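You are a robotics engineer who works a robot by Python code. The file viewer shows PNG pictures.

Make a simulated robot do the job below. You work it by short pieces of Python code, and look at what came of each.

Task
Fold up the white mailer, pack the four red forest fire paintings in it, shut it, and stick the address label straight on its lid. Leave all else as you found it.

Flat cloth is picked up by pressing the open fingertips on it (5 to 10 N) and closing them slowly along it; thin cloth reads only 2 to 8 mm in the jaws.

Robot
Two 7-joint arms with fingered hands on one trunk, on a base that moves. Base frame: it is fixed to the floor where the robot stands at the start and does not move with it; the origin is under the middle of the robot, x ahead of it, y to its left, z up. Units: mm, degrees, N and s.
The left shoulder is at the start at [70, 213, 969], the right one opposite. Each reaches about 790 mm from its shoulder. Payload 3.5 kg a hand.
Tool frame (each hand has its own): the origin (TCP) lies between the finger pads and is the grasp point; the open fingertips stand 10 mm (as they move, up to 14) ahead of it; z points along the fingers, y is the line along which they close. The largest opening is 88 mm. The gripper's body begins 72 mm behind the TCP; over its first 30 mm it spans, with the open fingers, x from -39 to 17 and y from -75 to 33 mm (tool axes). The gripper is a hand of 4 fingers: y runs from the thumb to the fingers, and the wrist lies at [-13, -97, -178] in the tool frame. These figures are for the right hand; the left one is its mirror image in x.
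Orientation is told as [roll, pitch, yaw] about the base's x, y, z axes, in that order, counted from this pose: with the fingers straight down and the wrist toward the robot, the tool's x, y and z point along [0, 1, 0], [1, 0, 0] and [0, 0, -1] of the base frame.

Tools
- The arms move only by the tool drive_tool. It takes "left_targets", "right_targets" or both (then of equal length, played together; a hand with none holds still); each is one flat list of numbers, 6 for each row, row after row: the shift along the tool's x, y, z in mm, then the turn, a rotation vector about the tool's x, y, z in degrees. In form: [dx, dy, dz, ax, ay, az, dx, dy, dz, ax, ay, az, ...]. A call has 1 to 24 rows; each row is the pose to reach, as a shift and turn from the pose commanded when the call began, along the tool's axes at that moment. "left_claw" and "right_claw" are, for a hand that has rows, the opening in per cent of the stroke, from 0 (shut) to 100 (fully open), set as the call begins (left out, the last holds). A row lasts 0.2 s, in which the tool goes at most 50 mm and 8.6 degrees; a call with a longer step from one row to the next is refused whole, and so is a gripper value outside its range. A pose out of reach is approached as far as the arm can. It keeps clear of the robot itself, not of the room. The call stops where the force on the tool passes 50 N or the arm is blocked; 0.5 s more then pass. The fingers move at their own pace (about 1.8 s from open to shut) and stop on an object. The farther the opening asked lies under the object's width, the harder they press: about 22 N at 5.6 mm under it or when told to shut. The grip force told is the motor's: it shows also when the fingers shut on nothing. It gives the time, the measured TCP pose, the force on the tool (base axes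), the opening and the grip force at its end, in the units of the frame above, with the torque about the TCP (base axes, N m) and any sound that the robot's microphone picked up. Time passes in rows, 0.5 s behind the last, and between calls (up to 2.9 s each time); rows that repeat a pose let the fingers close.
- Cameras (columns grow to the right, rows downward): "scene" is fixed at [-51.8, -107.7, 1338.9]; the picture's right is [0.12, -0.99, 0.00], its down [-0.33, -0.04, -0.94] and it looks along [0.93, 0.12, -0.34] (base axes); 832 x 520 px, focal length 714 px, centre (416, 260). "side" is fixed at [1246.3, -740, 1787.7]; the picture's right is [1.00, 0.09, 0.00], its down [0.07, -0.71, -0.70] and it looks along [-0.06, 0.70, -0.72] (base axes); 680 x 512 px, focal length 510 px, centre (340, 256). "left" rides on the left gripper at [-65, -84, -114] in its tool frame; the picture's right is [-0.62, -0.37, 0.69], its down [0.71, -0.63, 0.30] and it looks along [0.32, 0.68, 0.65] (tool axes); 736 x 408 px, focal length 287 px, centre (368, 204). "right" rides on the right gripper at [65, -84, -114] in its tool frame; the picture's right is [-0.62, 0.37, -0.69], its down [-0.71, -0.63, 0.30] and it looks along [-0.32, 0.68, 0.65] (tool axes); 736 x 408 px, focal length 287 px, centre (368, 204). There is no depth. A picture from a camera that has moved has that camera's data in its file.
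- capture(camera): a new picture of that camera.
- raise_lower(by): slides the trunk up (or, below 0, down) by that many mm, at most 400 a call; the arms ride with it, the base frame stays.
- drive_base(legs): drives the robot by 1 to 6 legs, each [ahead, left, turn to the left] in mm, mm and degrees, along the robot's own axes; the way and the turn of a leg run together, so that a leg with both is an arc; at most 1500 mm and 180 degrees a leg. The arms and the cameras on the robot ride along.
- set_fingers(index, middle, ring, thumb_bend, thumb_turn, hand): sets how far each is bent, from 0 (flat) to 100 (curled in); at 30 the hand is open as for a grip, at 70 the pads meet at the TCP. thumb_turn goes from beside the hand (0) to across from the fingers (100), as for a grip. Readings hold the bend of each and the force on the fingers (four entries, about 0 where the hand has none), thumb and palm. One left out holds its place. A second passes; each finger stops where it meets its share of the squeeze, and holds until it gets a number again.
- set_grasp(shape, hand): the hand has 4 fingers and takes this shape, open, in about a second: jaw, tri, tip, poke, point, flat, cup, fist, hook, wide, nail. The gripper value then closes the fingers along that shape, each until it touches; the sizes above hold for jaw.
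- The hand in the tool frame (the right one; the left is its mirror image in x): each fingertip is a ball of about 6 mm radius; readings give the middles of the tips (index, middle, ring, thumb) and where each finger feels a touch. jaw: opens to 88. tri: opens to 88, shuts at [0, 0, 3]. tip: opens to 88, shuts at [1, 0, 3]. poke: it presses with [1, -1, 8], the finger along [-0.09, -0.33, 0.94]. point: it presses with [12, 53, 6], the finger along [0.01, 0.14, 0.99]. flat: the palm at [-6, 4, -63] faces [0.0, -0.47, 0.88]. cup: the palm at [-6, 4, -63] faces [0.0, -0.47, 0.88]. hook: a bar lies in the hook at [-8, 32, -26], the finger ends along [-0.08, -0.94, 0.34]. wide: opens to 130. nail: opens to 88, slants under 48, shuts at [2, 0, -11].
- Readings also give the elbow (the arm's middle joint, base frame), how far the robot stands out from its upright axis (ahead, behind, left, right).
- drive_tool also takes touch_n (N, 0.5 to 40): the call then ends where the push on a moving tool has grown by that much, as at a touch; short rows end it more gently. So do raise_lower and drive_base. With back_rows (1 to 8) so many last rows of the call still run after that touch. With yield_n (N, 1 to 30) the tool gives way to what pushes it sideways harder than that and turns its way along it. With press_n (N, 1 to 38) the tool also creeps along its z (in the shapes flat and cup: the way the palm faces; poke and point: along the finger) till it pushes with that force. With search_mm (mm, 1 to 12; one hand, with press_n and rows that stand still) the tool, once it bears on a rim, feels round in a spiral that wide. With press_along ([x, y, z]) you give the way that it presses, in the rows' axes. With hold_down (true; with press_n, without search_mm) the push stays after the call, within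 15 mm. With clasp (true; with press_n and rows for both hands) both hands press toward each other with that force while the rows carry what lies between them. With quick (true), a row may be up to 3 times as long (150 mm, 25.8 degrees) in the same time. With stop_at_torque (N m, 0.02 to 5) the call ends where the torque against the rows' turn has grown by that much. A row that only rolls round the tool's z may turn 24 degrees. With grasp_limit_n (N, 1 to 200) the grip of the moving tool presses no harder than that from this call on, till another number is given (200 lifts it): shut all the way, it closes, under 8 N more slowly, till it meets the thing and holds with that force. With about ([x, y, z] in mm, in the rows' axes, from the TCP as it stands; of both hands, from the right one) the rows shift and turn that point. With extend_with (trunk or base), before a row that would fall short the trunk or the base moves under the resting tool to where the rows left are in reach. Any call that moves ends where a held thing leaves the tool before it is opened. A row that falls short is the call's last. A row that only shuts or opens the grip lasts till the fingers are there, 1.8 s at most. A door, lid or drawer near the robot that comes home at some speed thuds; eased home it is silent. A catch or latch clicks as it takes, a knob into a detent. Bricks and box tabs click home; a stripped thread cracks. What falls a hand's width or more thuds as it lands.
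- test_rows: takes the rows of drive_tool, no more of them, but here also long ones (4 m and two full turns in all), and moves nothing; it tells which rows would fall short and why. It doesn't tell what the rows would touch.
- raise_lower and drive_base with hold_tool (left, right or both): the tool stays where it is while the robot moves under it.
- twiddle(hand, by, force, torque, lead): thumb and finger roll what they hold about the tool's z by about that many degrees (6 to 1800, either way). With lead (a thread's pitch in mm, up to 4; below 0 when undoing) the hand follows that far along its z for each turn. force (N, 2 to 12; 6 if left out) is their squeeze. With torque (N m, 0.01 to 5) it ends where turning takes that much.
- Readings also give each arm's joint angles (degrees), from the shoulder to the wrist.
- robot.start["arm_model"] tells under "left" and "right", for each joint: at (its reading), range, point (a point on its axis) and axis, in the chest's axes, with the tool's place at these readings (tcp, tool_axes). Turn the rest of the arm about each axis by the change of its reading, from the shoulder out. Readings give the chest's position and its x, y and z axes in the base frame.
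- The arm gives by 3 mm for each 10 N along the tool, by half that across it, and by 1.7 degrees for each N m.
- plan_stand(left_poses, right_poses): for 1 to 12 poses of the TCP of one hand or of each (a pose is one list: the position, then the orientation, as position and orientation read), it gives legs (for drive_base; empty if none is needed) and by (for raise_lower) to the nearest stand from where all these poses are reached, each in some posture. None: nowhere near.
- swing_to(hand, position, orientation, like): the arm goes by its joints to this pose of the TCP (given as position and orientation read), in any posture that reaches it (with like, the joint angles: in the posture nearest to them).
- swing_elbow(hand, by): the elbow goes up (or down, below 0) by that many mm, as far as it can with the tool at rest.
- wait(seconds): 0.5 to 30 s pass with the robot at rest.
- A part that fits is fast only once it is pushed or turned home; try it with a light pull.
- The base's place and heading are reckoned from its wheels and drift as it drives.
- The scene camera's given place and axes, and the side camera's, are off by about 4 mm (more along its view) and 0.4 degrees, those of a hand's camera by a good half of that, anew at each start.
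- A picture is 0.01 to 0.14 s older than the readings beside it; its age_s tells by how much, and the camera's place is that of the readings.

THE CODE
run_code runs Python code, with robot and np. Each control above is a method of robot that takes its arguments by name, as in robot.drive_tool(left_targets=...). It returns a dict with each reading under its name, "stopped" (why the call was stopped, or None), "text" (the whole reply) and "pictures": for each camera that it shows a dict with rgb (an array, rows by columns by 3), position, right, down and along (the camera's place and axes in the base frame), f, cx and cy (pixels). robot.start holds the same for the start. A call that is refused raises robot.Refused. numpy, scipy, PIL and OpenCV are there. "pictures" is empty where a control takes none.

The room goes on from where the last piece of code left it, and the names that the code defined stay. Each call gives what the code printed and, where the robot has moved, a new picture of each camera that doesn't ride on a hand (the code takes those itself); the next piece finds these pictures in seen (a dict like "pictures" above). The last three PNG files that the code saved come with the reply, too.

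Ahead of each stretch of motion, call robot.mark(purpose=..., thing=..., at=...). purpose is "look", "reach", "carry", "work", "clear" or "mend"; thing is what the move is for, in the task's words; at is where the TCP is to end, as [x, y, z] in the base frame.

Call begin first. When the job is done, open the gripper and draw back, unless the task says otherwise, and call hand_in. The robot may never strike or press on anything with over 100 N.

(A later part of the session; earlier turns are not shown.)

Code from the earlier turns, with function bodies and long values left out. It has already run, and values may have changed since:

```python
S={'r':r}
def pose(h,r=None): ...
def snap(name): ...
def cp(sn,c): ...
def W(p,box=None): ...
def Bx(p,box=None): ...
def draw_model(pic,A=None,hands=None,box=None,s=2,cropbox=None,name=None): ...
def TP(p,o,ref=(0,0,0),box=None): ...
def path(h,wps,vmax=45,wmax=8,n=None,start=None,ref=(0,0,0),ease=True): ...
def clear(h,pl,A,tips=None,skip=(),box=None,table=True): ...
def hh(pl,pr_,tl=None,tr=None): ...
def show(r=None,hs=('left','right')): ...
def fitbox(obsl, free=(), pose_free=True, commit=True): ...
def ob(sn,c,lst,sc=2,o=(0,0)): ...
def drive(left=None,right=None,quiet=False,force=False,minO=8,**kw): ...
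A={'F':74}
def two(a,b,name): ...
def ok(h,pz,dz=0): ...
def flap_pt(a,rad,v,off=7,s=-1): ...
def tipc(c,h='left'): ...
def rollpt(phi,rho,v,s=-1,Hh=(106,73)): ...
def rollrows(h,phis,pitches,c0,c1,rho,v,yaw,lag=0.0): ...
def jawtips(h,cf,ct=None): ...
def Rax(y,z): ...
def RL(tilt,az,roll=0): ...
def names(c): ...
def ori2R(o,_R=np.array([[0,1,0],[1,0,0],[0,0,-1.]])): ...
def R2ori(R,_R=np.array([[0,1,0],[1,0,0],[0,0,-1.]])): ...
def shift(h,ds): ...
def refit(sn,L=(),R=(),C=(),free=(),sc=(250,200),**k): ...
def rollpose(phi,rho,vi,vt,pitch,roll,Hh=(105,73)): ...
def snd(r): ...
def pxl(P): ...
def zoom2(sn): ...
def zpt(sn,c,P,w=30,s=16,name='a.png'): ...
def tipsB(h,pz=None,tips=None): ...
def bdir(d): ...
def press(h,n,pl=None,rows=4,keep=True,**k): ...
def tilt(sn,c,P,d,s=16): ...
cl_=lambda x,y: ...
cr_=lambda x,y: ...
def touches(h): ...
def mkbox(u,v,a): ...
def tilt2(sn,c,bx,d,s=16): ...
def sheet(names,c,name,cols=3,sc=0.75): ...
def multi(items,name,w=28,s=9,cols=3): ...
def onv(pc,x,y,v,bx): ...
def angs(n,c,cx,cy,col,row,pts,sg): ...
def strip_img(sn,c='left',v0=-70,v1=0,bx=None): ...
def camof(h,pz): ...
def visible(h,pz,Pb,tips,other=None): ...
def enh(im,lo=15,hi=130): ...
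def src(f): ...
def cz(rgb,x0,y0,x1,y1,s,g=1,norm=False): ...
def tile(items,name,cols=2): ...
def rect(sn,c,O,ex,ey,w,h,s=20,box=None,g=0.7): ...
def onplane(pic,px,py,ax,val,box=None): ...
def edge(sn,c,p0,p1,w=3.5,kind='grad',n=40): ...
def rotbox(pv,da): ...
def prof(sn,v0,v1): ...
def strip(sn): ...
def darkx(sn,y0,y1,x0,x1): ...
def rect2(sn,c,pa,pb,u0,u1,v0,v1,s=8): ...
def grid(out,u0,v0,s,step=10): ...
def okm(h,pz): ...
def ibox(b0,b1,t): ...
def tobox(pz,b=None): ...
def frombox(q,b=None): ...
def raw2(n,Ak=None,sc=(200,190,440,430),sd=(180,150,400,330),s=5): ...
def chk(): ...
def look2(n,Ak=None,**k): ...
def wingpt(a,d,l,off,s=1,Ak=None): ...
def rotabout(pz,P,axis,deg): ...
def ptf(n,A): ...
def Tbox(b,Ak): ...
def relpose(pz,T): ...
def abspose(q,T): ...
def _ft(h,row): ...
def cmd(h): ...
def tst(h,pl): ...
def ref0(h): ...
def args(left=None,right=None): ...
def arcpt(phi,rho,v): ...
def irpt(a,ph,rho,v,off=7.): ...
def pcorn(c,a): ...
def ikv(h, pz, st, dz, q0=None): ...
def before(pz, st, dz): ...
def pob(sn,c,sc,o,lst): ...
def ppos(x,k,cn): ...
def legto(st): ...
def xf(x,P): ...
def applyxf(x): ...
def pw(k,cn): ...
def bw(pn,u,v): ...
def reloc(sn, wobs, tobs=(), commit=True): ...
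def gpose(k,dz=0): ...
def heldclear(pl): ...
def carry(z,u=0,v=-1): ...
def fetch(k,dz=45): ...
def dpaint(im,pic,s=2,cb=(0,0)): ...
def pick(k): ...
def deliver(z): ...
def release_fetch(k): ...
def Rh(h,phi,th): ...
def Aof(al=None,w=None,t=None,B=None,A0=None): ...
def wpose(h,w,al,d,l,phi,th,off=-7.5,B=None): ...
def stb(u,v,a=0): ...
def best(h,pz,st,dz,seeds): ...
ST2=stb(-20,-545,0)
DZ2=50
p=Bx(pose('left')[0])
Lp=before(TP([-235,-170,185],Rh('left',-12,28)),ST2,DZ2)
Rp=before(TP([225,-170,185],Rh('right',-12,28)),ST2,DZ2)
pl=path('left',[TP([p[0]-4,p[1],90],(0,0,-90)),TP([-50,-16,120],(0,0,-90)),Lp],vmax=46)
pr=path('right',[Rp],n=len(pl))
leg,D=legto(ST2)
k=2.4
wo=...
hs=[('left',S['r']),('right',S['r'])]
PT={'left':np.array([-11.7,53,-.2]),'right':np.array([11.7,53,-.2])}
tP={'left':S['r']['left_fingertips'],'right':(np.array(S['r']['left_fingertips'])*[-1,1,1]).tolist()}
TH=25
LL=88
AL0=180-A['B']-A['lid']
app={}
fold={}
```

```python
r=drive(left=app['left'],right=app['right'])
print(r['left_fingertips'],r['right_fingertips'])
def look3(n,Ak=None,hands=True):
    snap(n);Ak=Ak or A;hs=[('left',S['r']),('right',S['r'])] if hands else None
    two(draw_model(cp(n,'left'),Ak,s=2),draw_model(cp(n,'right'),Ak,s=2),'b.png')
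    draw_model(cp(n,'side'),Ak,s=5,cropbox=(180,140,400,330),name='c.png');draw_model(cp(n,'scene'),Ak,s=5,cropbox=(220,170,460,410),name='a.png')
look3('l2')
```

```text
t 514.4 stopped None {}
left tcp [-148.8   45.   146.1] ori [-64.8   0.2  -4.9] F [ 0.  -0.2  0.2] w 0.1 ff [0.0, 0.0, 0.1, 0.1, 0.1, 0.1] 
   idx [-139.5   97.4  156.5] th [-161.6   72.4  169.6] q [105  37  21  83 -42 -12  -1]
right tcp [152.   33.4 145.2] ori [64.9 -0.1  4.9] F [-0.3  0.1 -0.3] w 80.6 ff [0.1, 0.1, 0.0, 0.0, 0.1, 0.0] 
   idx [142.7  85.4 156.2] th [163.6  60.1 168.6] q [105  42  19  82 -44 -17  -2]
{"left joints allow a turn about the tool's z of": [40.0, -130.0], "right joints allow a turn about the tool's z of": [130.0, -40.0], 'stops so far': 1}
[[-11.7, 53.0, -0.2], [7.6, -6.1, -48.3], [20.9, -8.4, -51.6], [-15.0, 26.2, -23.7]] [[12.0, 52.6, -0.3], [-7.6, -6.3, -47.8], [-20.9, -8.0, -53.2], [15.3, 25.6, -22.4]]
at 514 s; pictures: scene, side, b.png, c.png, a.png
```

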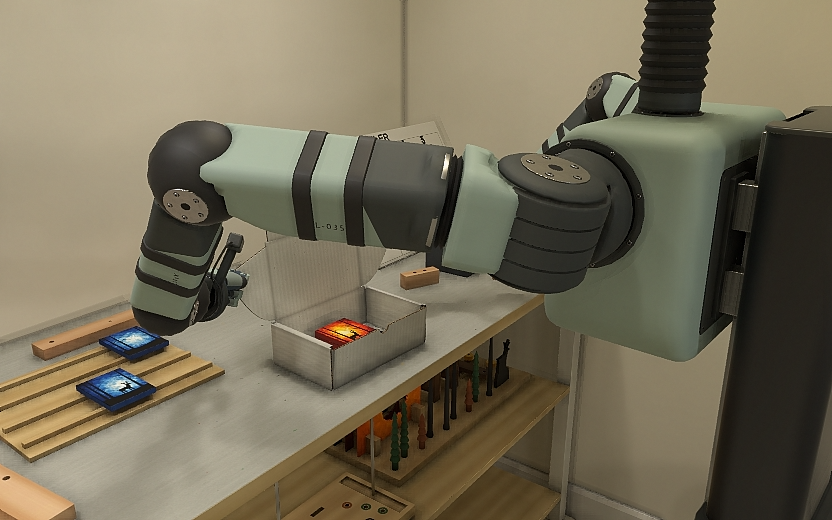

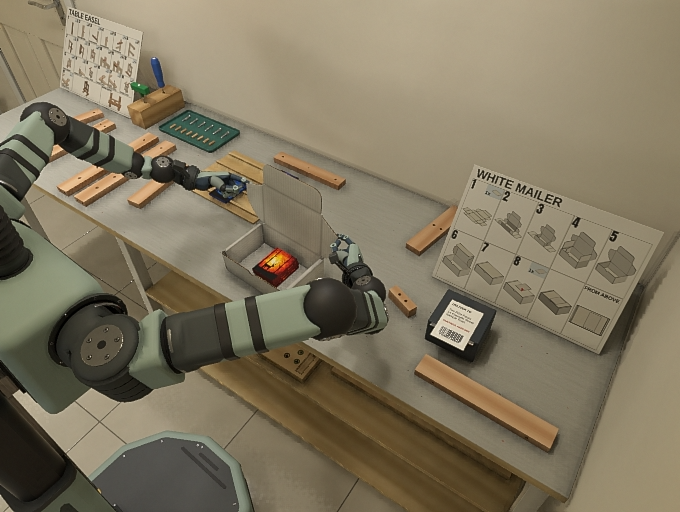

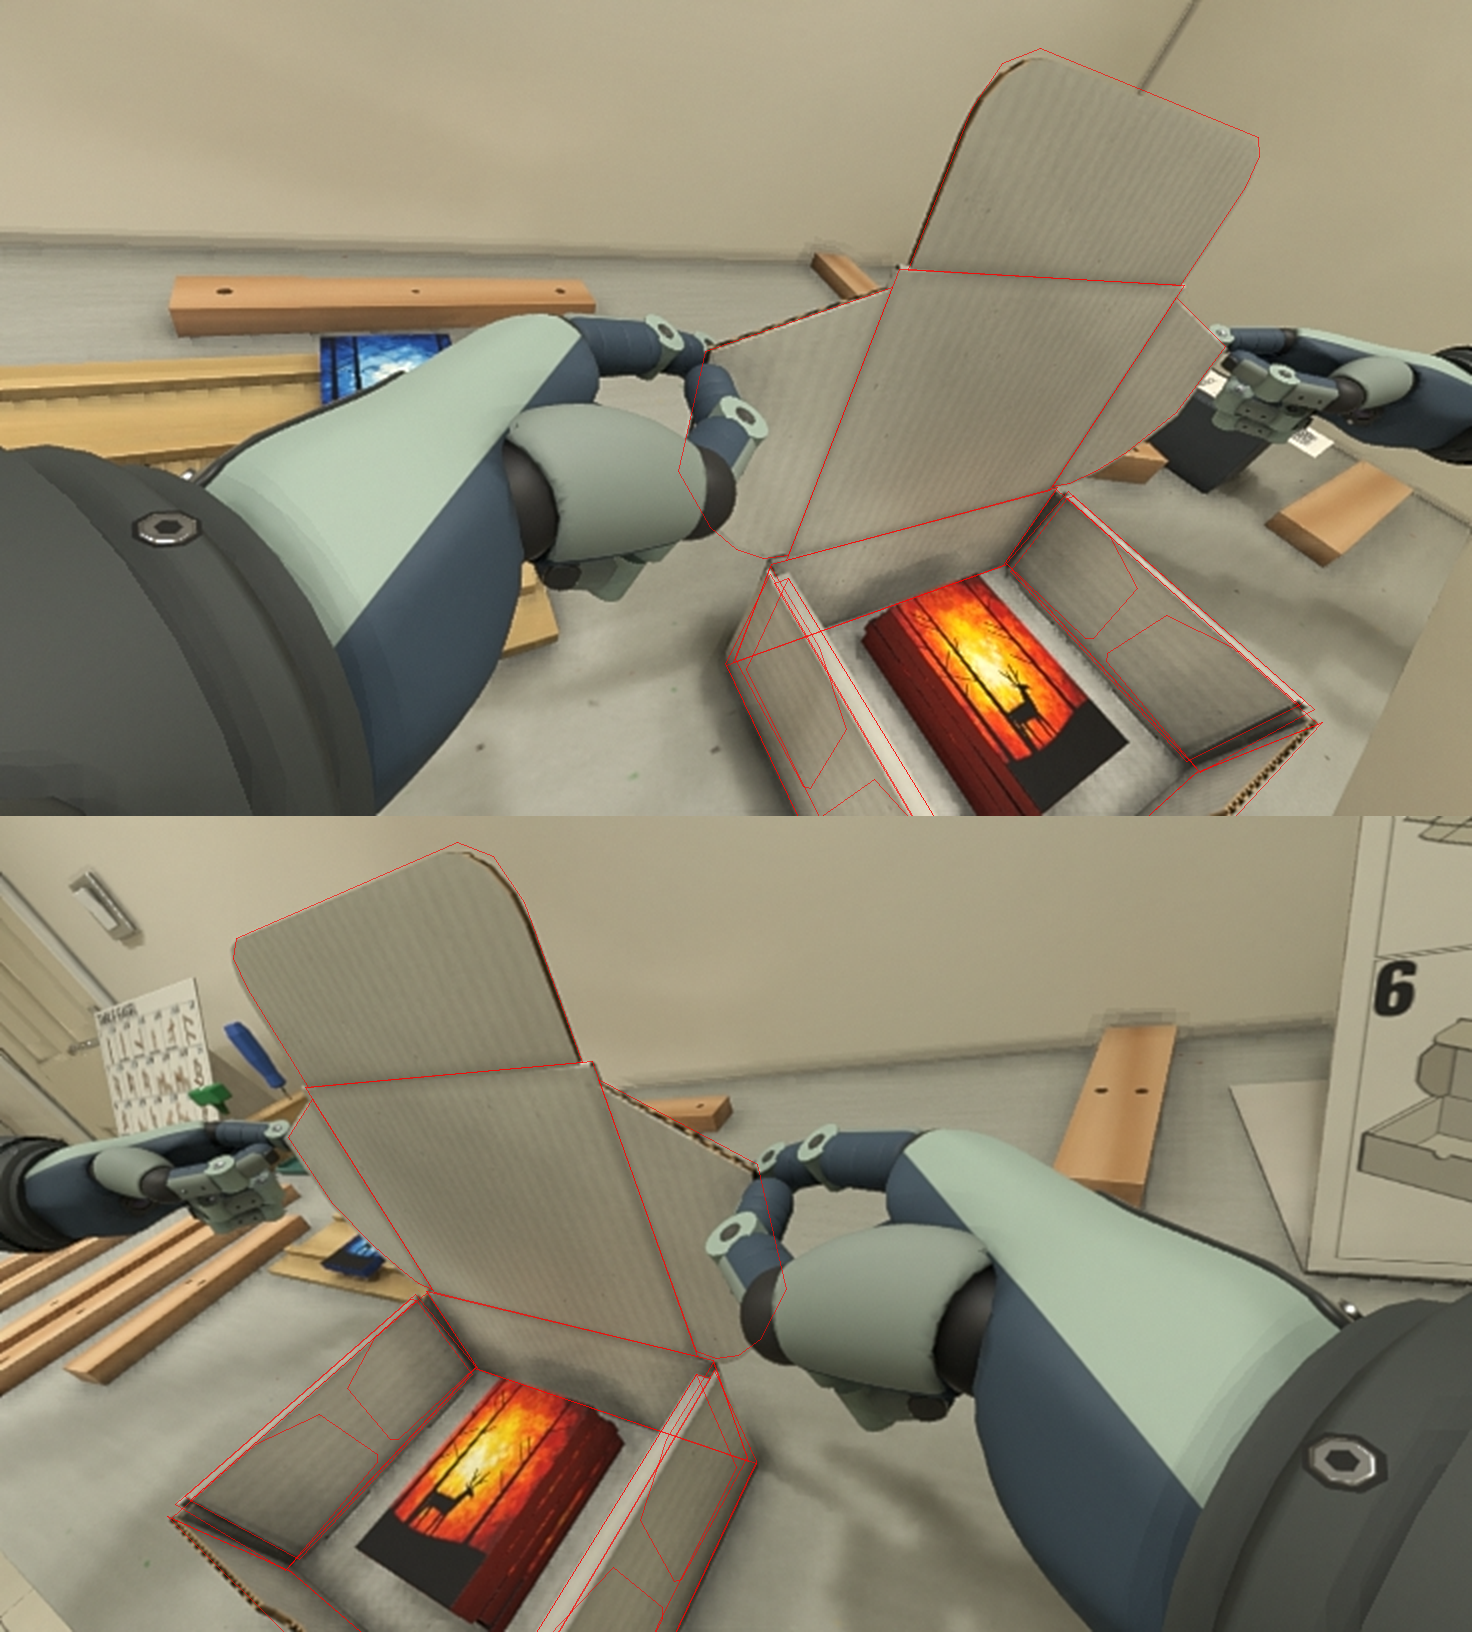

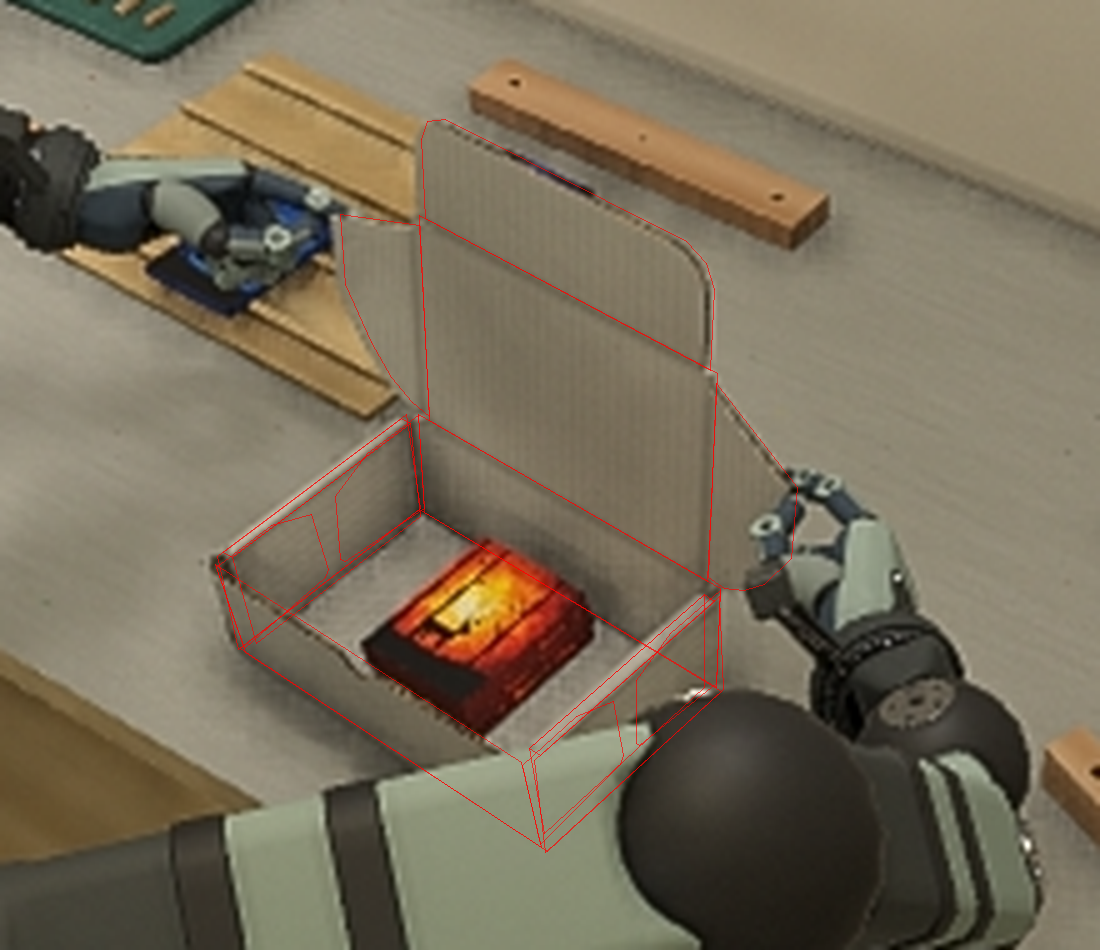

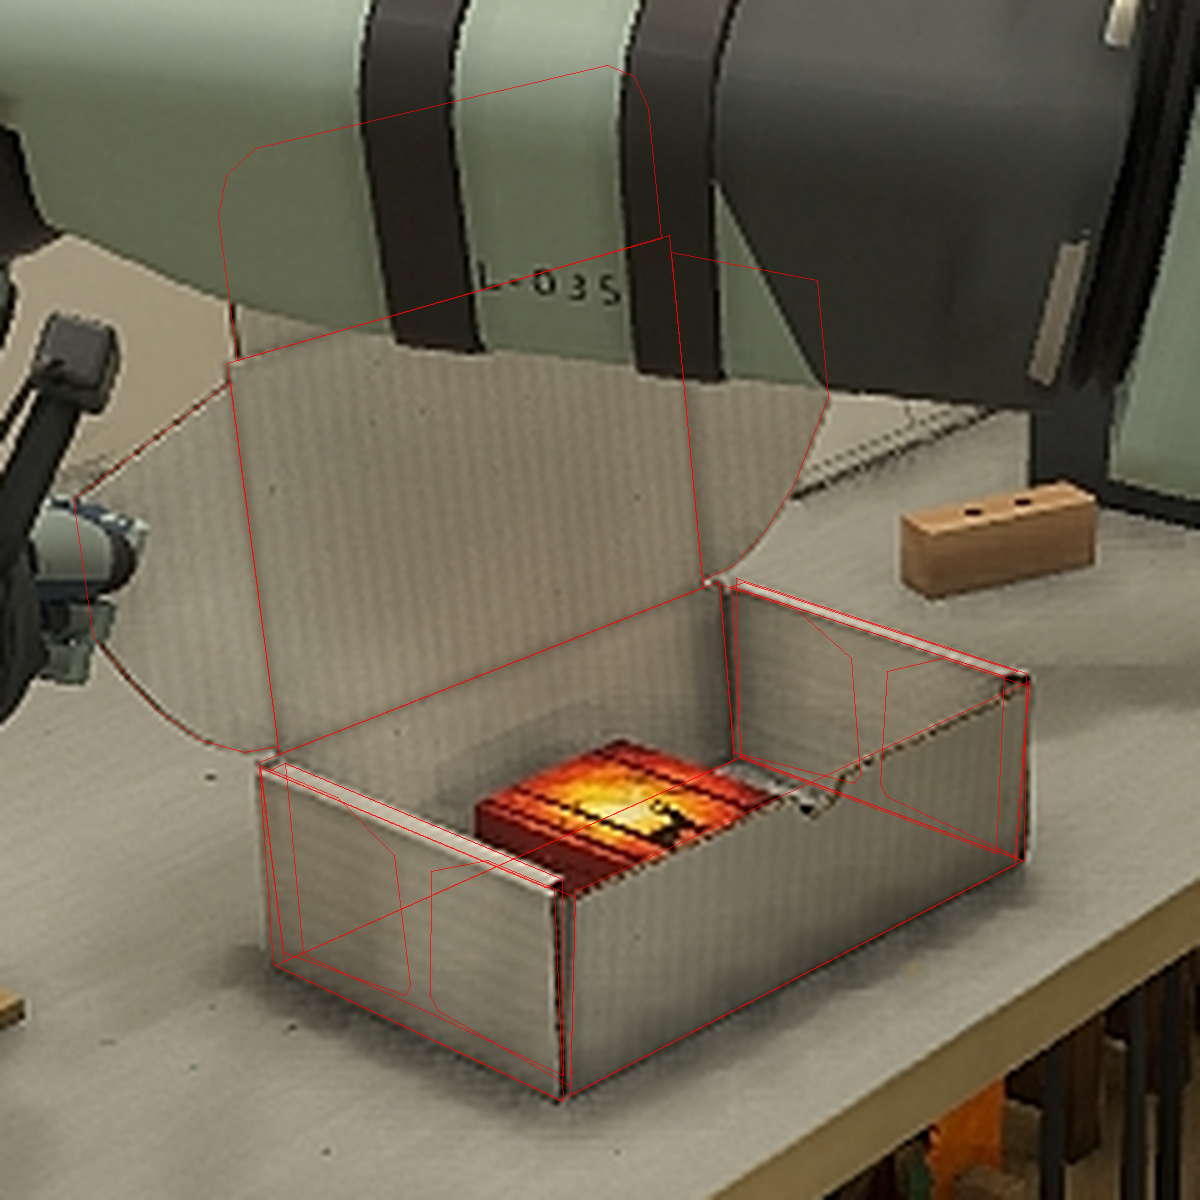

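```python
robot.mark(purpose='work',thing='white mailer lid wings',at=list(map(float,fold['right'][7][0])))
r=drive(left=fold['left'][:8],right=fold['right'][:8])
A1=Aof(88,98);look3('l3',A1)
```

```text
t 516.5 stopped None {}
left tcp [-89.5 -24.  146.4] ori [-65.4  -0.2  20.8] F [-10.3  -3.2   4.3] w 0.1 ff [8.0, 4.3, 0.0, 0.0, 0.0, 0.0] 
   idx [-105.2   28.   156.8] th [-111.5   -4.8  169.4] q [108  36  23 120 -41  41 -14]
right tcp [ 90.8 -20.  147.6] ori [ 65.    0.  -21.4] F [8.4 2.1 0.5] w 0.1 ff [9.2, 1.4, 0.1, 0.1, 0.1, 0.1] 
   idx [112.3  37.9 158.1] th [113.1  -1.2 170.9] q [110  42  20 120 -40  35 -14]
{'left_touch': [[-9.5, 33.0, -44.6], [7.5, 27.4, -39.9], None, None], 'right_touch': [[11.8, 58.6, -3.3], [-8.4, 29.2, -37.8], None, None], "left joints allow a turn about the tool's z of": [220.0, -240.0], "right joints allow a turn about the tool's z of": [240.0, -220.0], 'stops so far': 1}
at 516 s; pictures: scene, side, b.png, c.png, a.png
```

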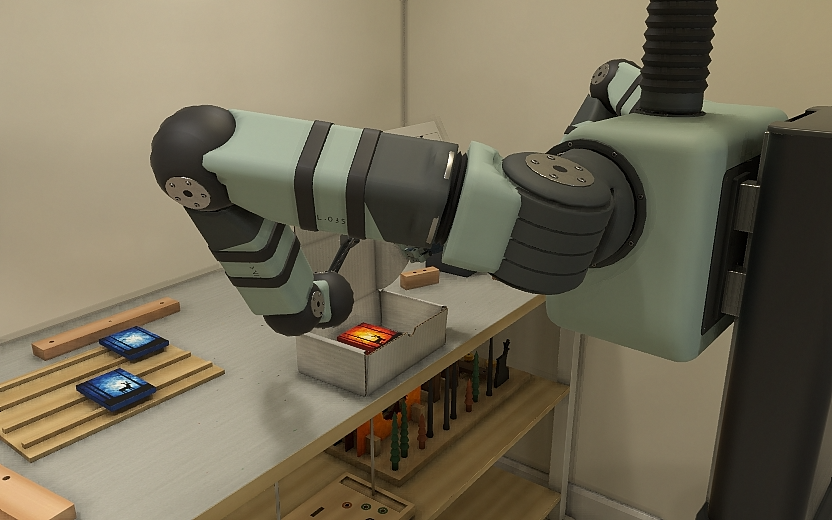

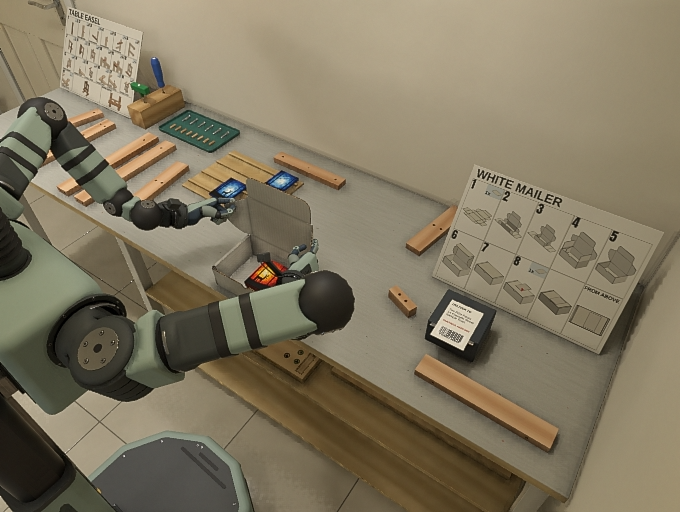

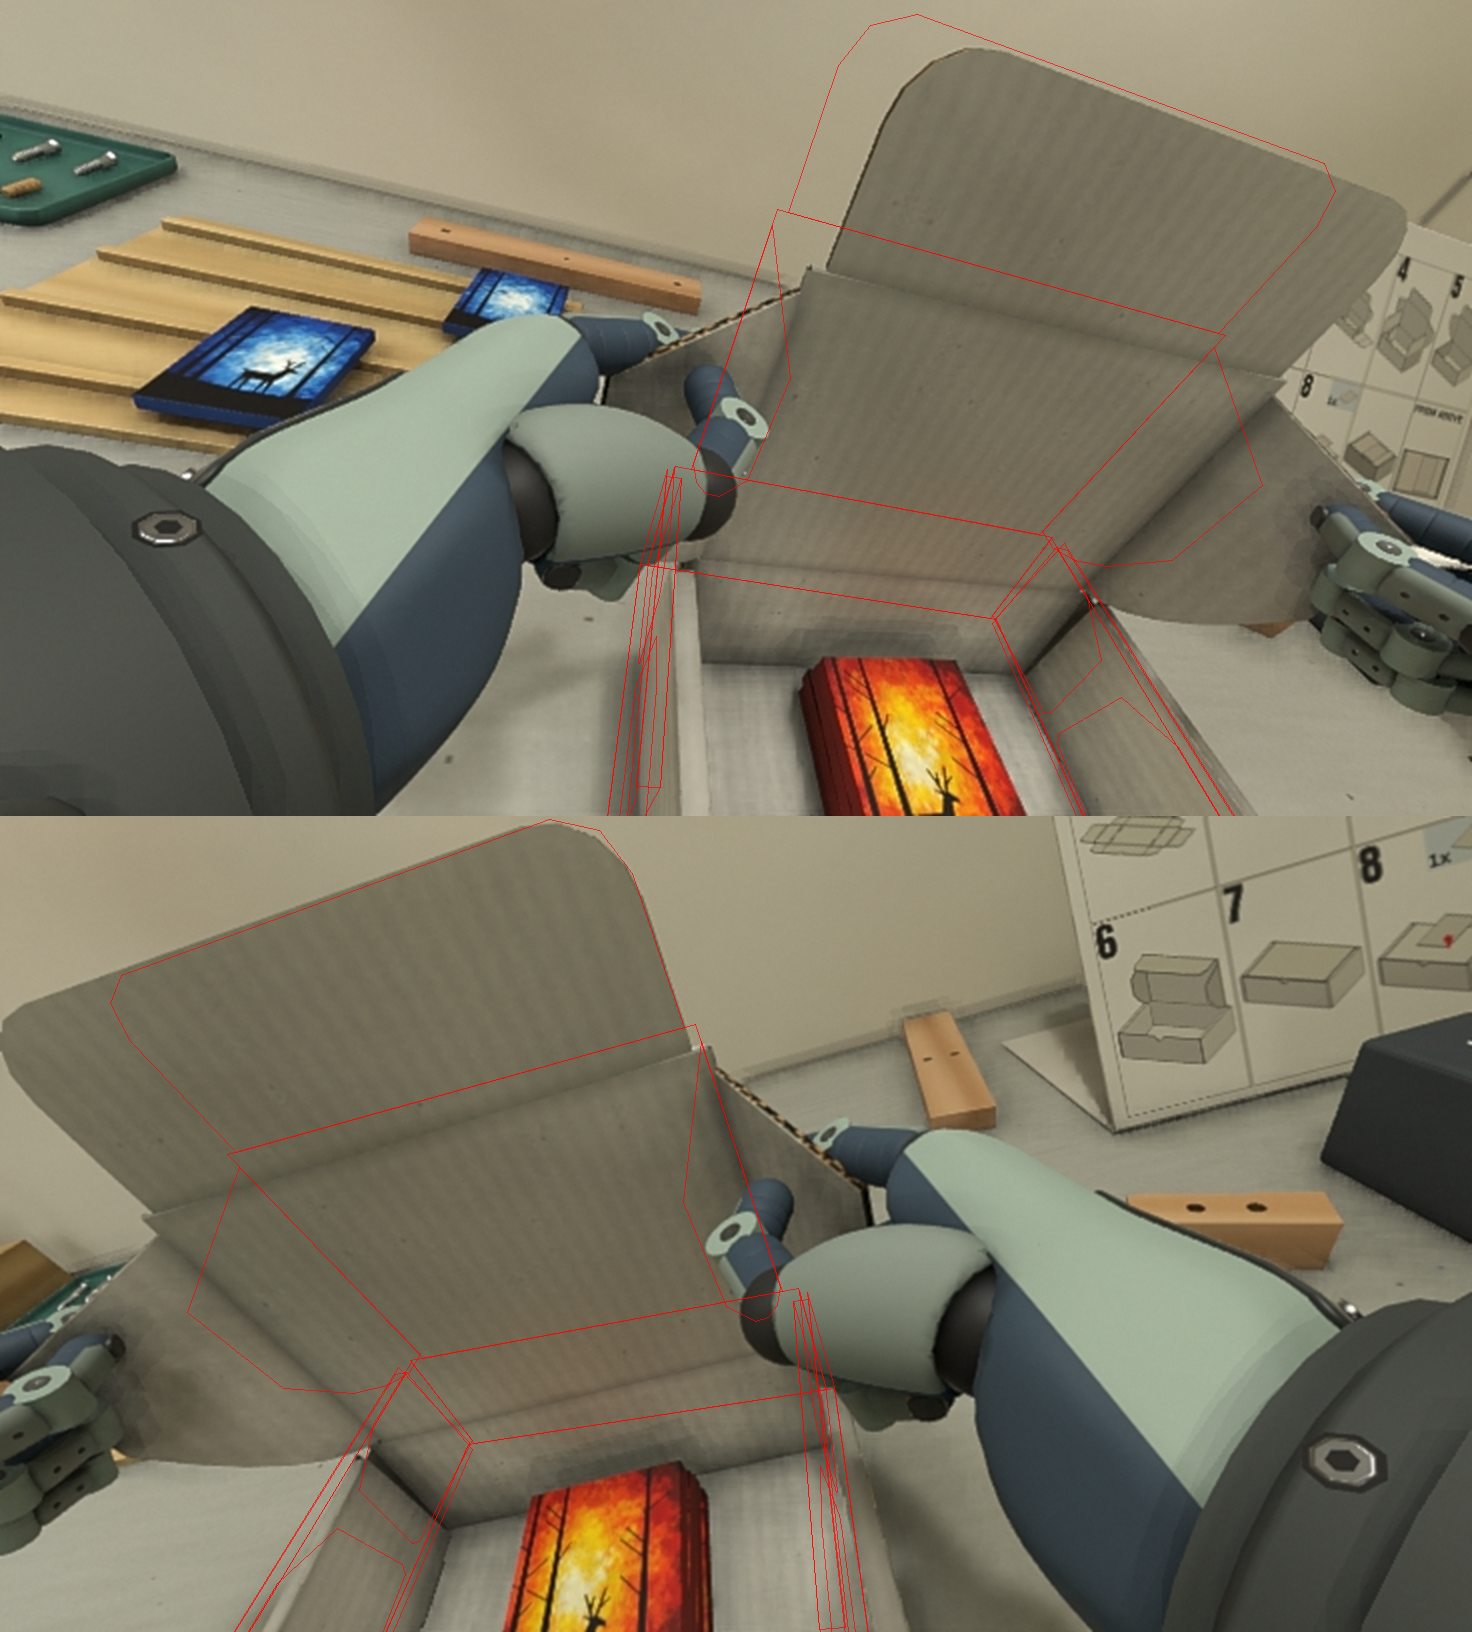

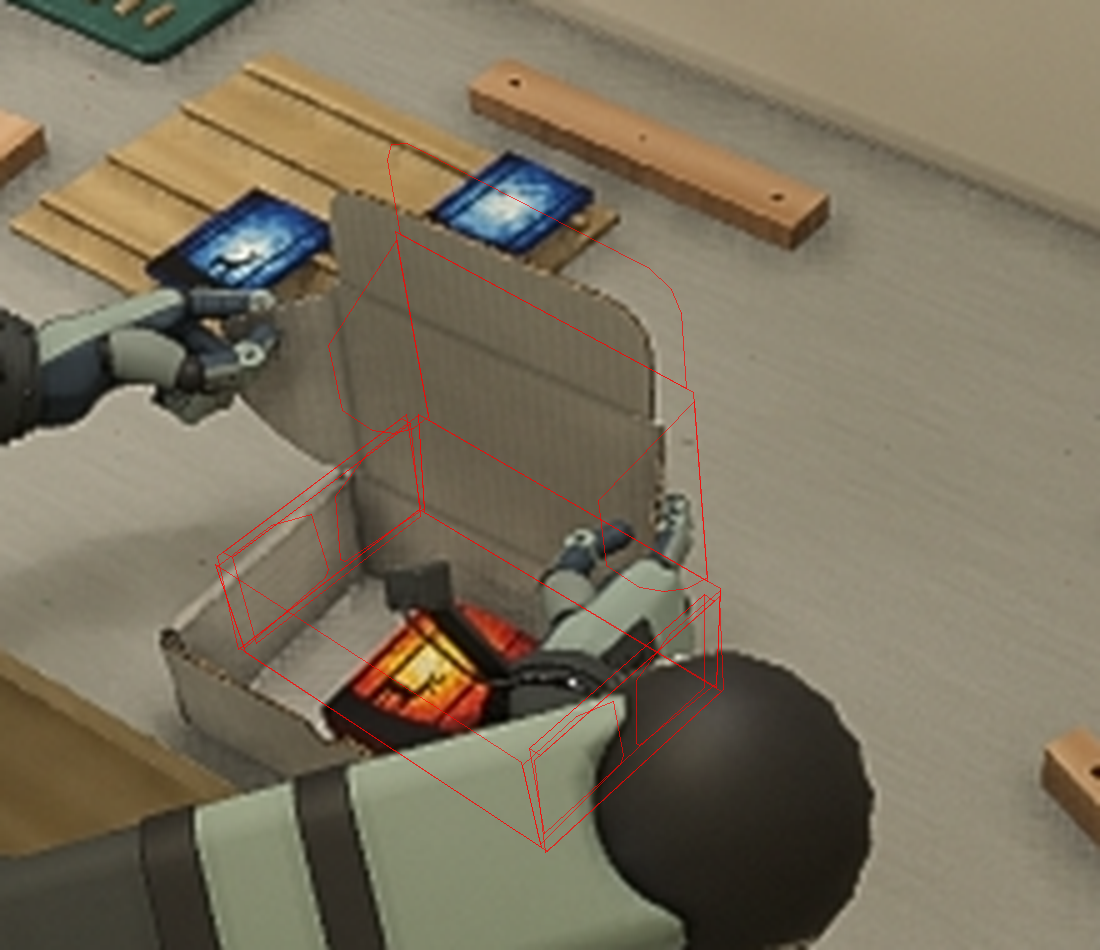

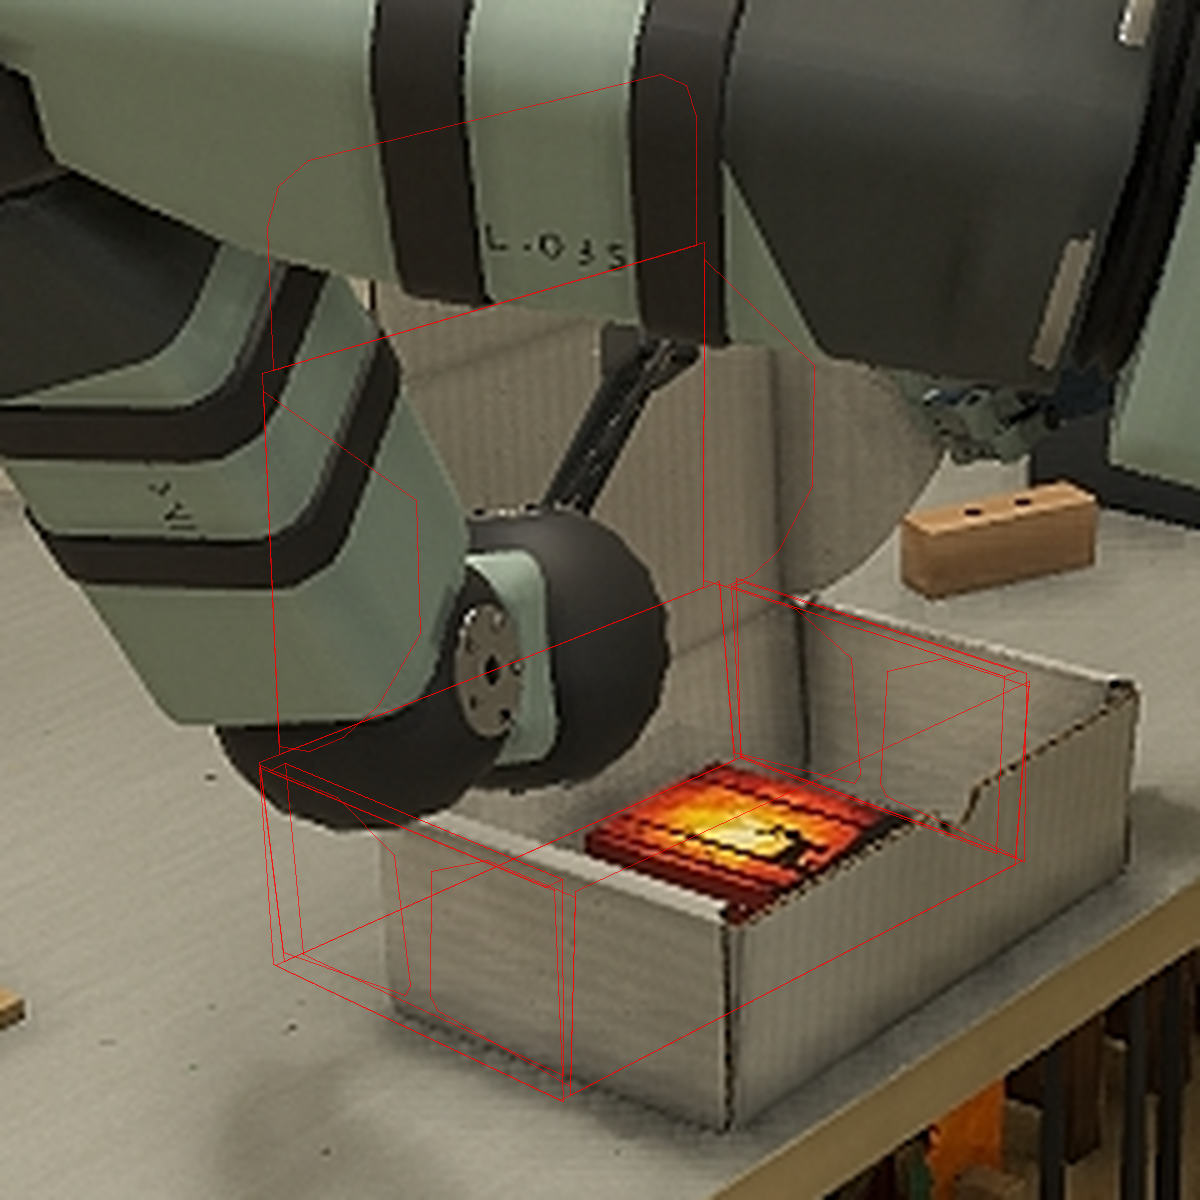

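```python
o_=ob('l3','left',[('lid',-97,266,808,268),('lid',97,266,1286,379),('base',-101,66,703,660),('base',101,66,1026,674),('wl',-158,238,610,374)])
o_+=ob('l3','right',[('lid',97,266,712,231),('lid',-97,266,142,401),('wr',158,238,866,371),('base',-101,66,447,713)])
o_+=ob('l3','scene',[('base',-110,-68,728,1131),('base',-110,68,393,1008),('base',110,-68,1130,865),('wr',158,194,947,452)],5,(220,170))
A['wl']=A['wr']=40
fitbox(o_,free=('B','lid','wl','wr'))
look3('l3');show();print(S['r']['left_fingertips'],S['r']['right_fingertips'],S['r']['left_bend'],S['r']['right_bend'])
```

```text
box in BOX0 [-84.8 -24.4   0. ] -2.63 {'B': np.float64(83.8), 'lid': np.float64(5.3), 'wl': np.float64(31.2), 'wr': np.float64(58.6)} res [  1.9  -2.2   1.1  -2.4 -21.1   0.   -3.6  -0.6  -0.2   0.2  -2.9   0.5   1.6   0.2   0.1   0.2   3.    1.5   0.3   0.1   0.3  -0.5   0.5   0.2
   0.1   0.4]
t 516.5 stopped None {}
left tcp [-100.2   27.4  146.4] ori [-65.4  -0.2  15.6] F [-10.5  -2.3   4.3] w 0.1 ff [8.0, 4.3, 0.0, 0.0, 0.0, 0.0] 
   idx [-111.1   80.6  156.8] th [-120.3   48.5  169.4] q [108  36  23 120 -41  41 -14]
right tcp [ 79.8  15.  147.6] ori [ 65.    0.  -26.6] F [8.5 1.3 0.5] w 0.1 ff [9.2, 1.4, 0.1, 0.1, 0.1, 0.1] 
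   idx [106.4  70.7 158.1] th [103.6  31.7 170.9] q [110  42  20 120 -40  35 -14]
{'left_touch': [[-9.5, 33.0, -44.6], [7.5, 27.4, -39.9], None, None], 'right_touch': [[11.8, 58.6, -3.3], [-8.4, 29.2, -37.8], None, None], "left joints allow a turn about the tool's z of": [220.0, -240.0], "right joints allow a turn about the tool's z of": [240.0, -220.0], 'stops so far': 1}
[[-10.9, 54.2, -0.8], [7.2, -6.2, -48.9], [20.9, -8.4, -51.6], [-15.2, 25.8, -22.0]] [[10.0, 61.7, -3.4], [-7.6, -6.3, -47.8], [-20.9, -8.0, -53.2], [15.3, 25.6, -22.4]] [28.0, 100.0, 100.0, 98.0, 87.0] [21.0, 100.0, 100.0, 98.0, 87.0]
at 516 s; pictures: b.png, c.png, a.png
```

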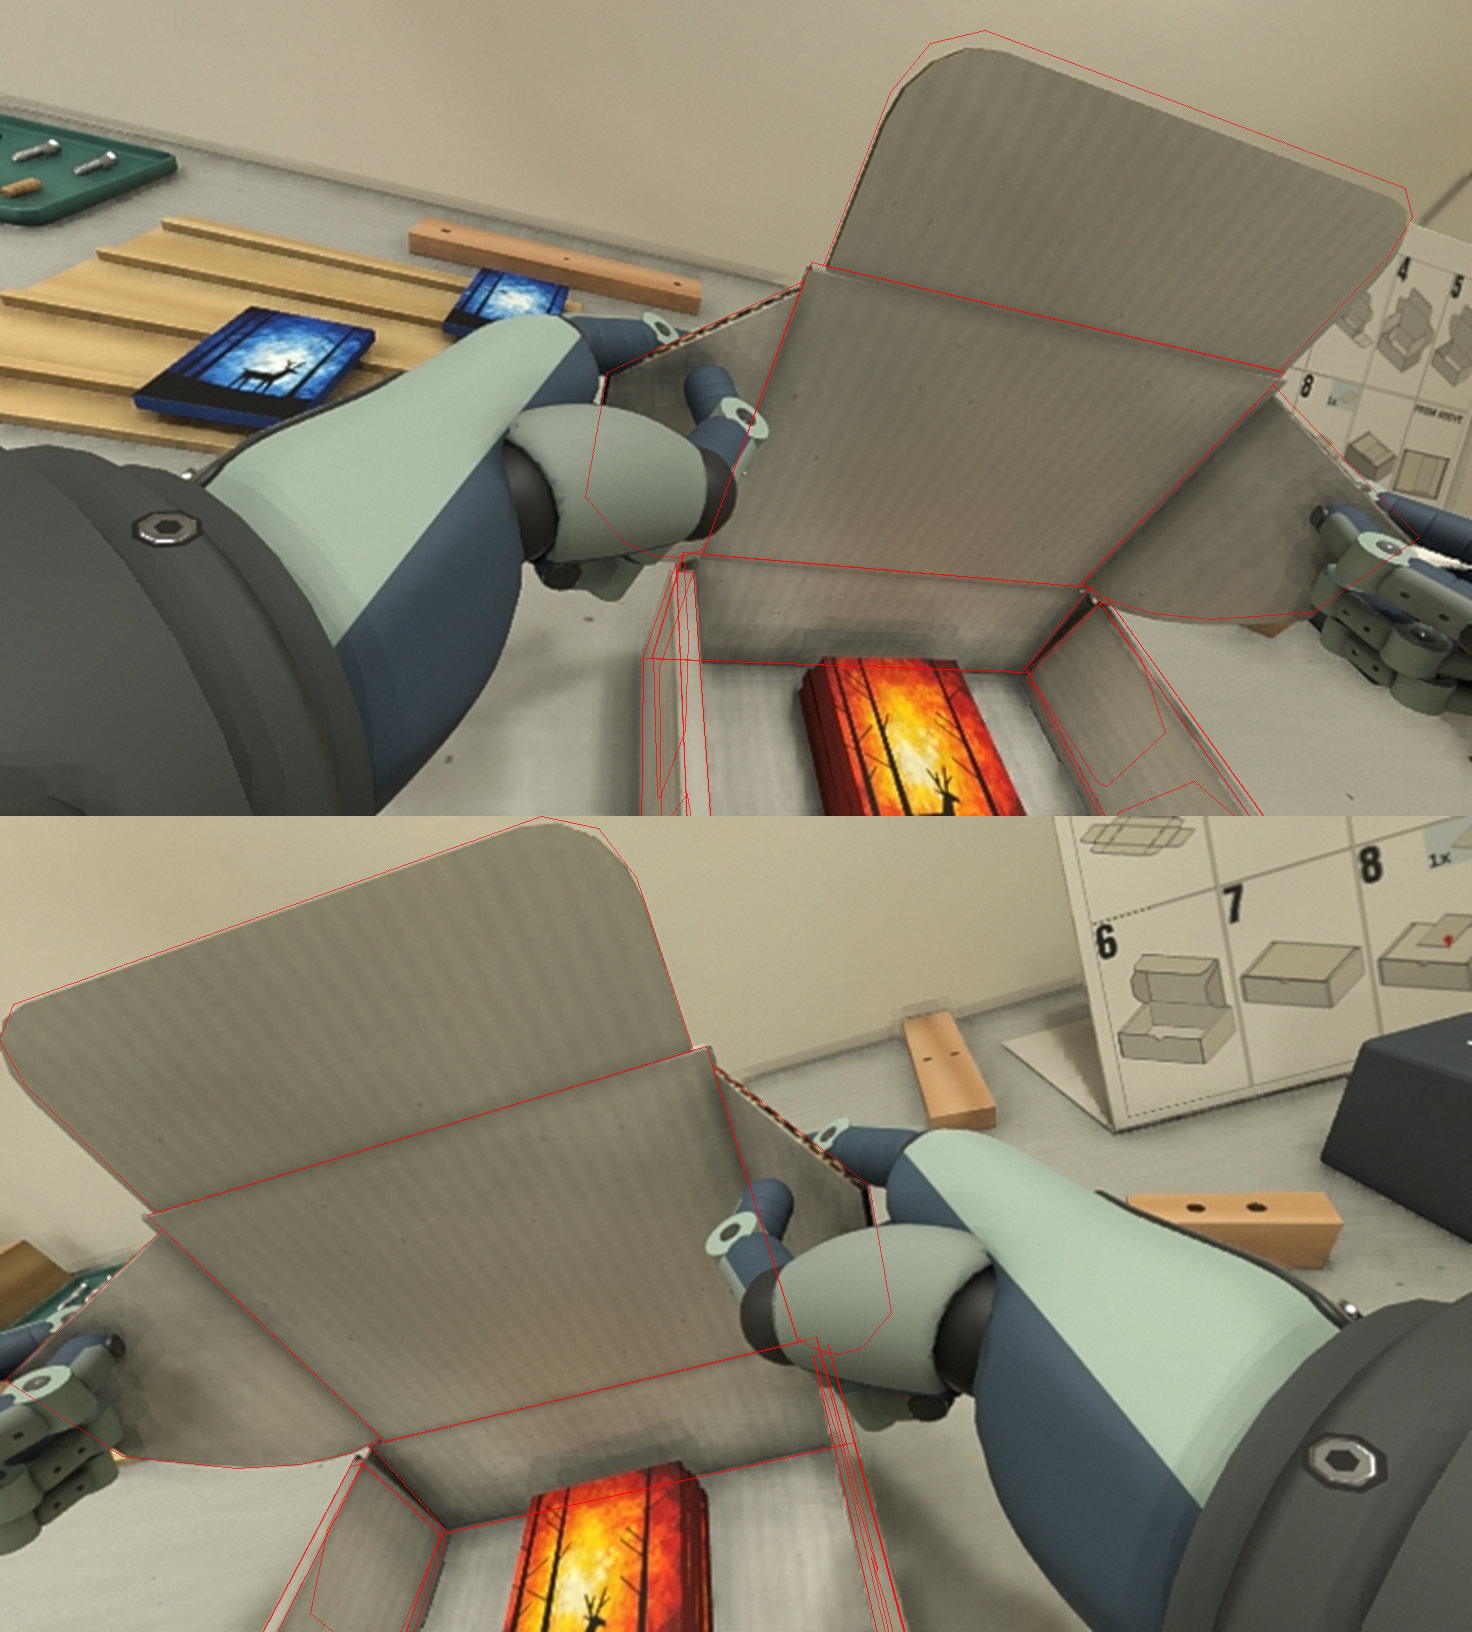

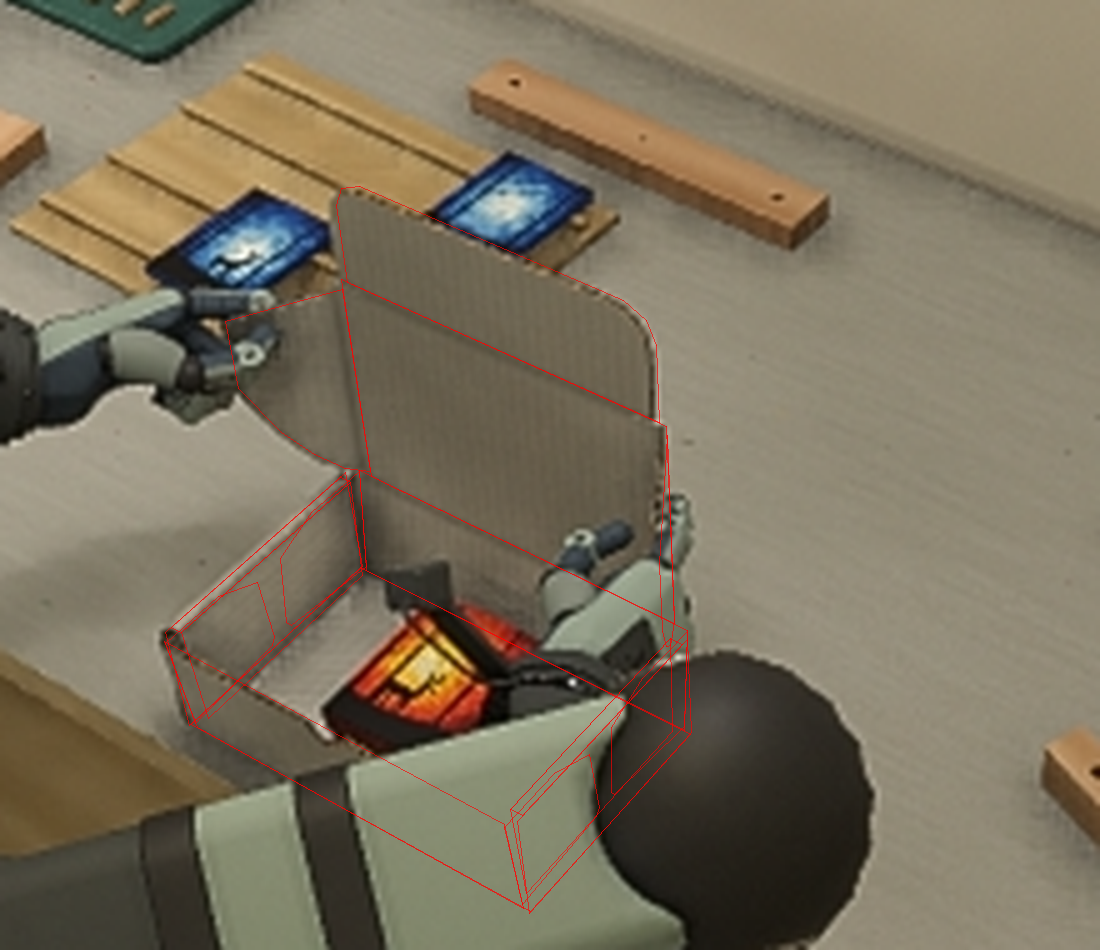

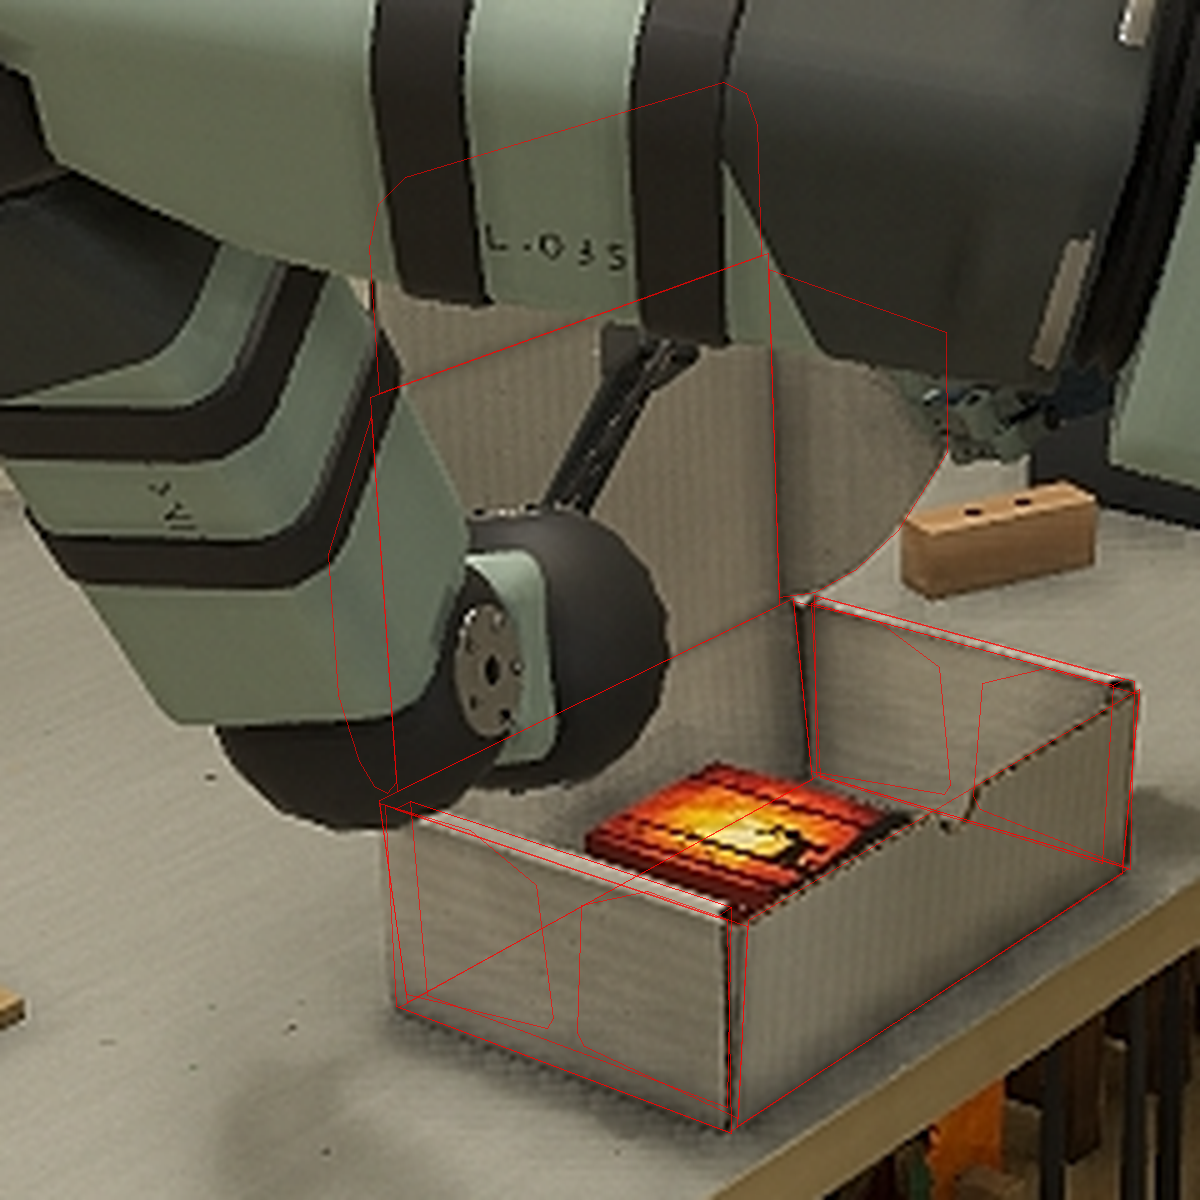

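```python
robot.mark(purpose='mend',thing='white mailer lid wings',at=list(map(float,pose('right')[0])))
S['r']=robot.set_fingers(index=0,hand='right');S['r']=robot.set_fingers(index=0,hand='left');show()
print(S['r']['left_fingertips'],S['r']['right_fingertips'],S['r']['left_bend'],S['r']['right_bend'])
look3('l4')
```

```text
t 519.1 stopped None {}
left tcp [-96.1  28.3 144.1] ori [-65.3  -0.3  14.5] F [-0.5  0.5 -0.4] w 35.6 ff [0.1, 0.1, 0.1, 0.0, 0.0, 0.1] 
   idx [-124.    99.8  165.5] th [-115.7   49.8  167.2] q [107  35  24 120 -40  40 -14]
right tcp [ 75.   14.8 147.3] ori [ 64.8  -0.2 -25.1] F [0.5 1.8 2. ] w 43.8 ff [2.5, 0.0, 0.0, 0.0, 0.0, 0.0] 
   idx [129.7  82.4 166.9] th [ 98.3  32.1 170.7] q [110  41  20 120 -40  34 -14]
{'left_mean force': [-1.2, 1.05, 1.11], 'right_mean force': [1.6, -0.8, 1.37], 'right_touch': [[6.2, 46.1, -52.6], None, None, None], 'stops so far': 1}
[[-15.3, 76.3, -17.1], [8.3, -5.1, -46.5], [20.9, -8.4, -51.6], [-15.2, 25.8, -22.0]] [[8.6, 84.4, -27.1], [-7.8, -4.9, -48.6], [-20.9, -8.0, -53.2], [15.3, 25.6, -22.4]] [6.0, 99.0, 100.0, 98.0, 87.0] [0.0, 100.0, 100.0, 98.0, 87.0]
at 519 s; pictures: scene, side, b.png, c.png, a.png
```

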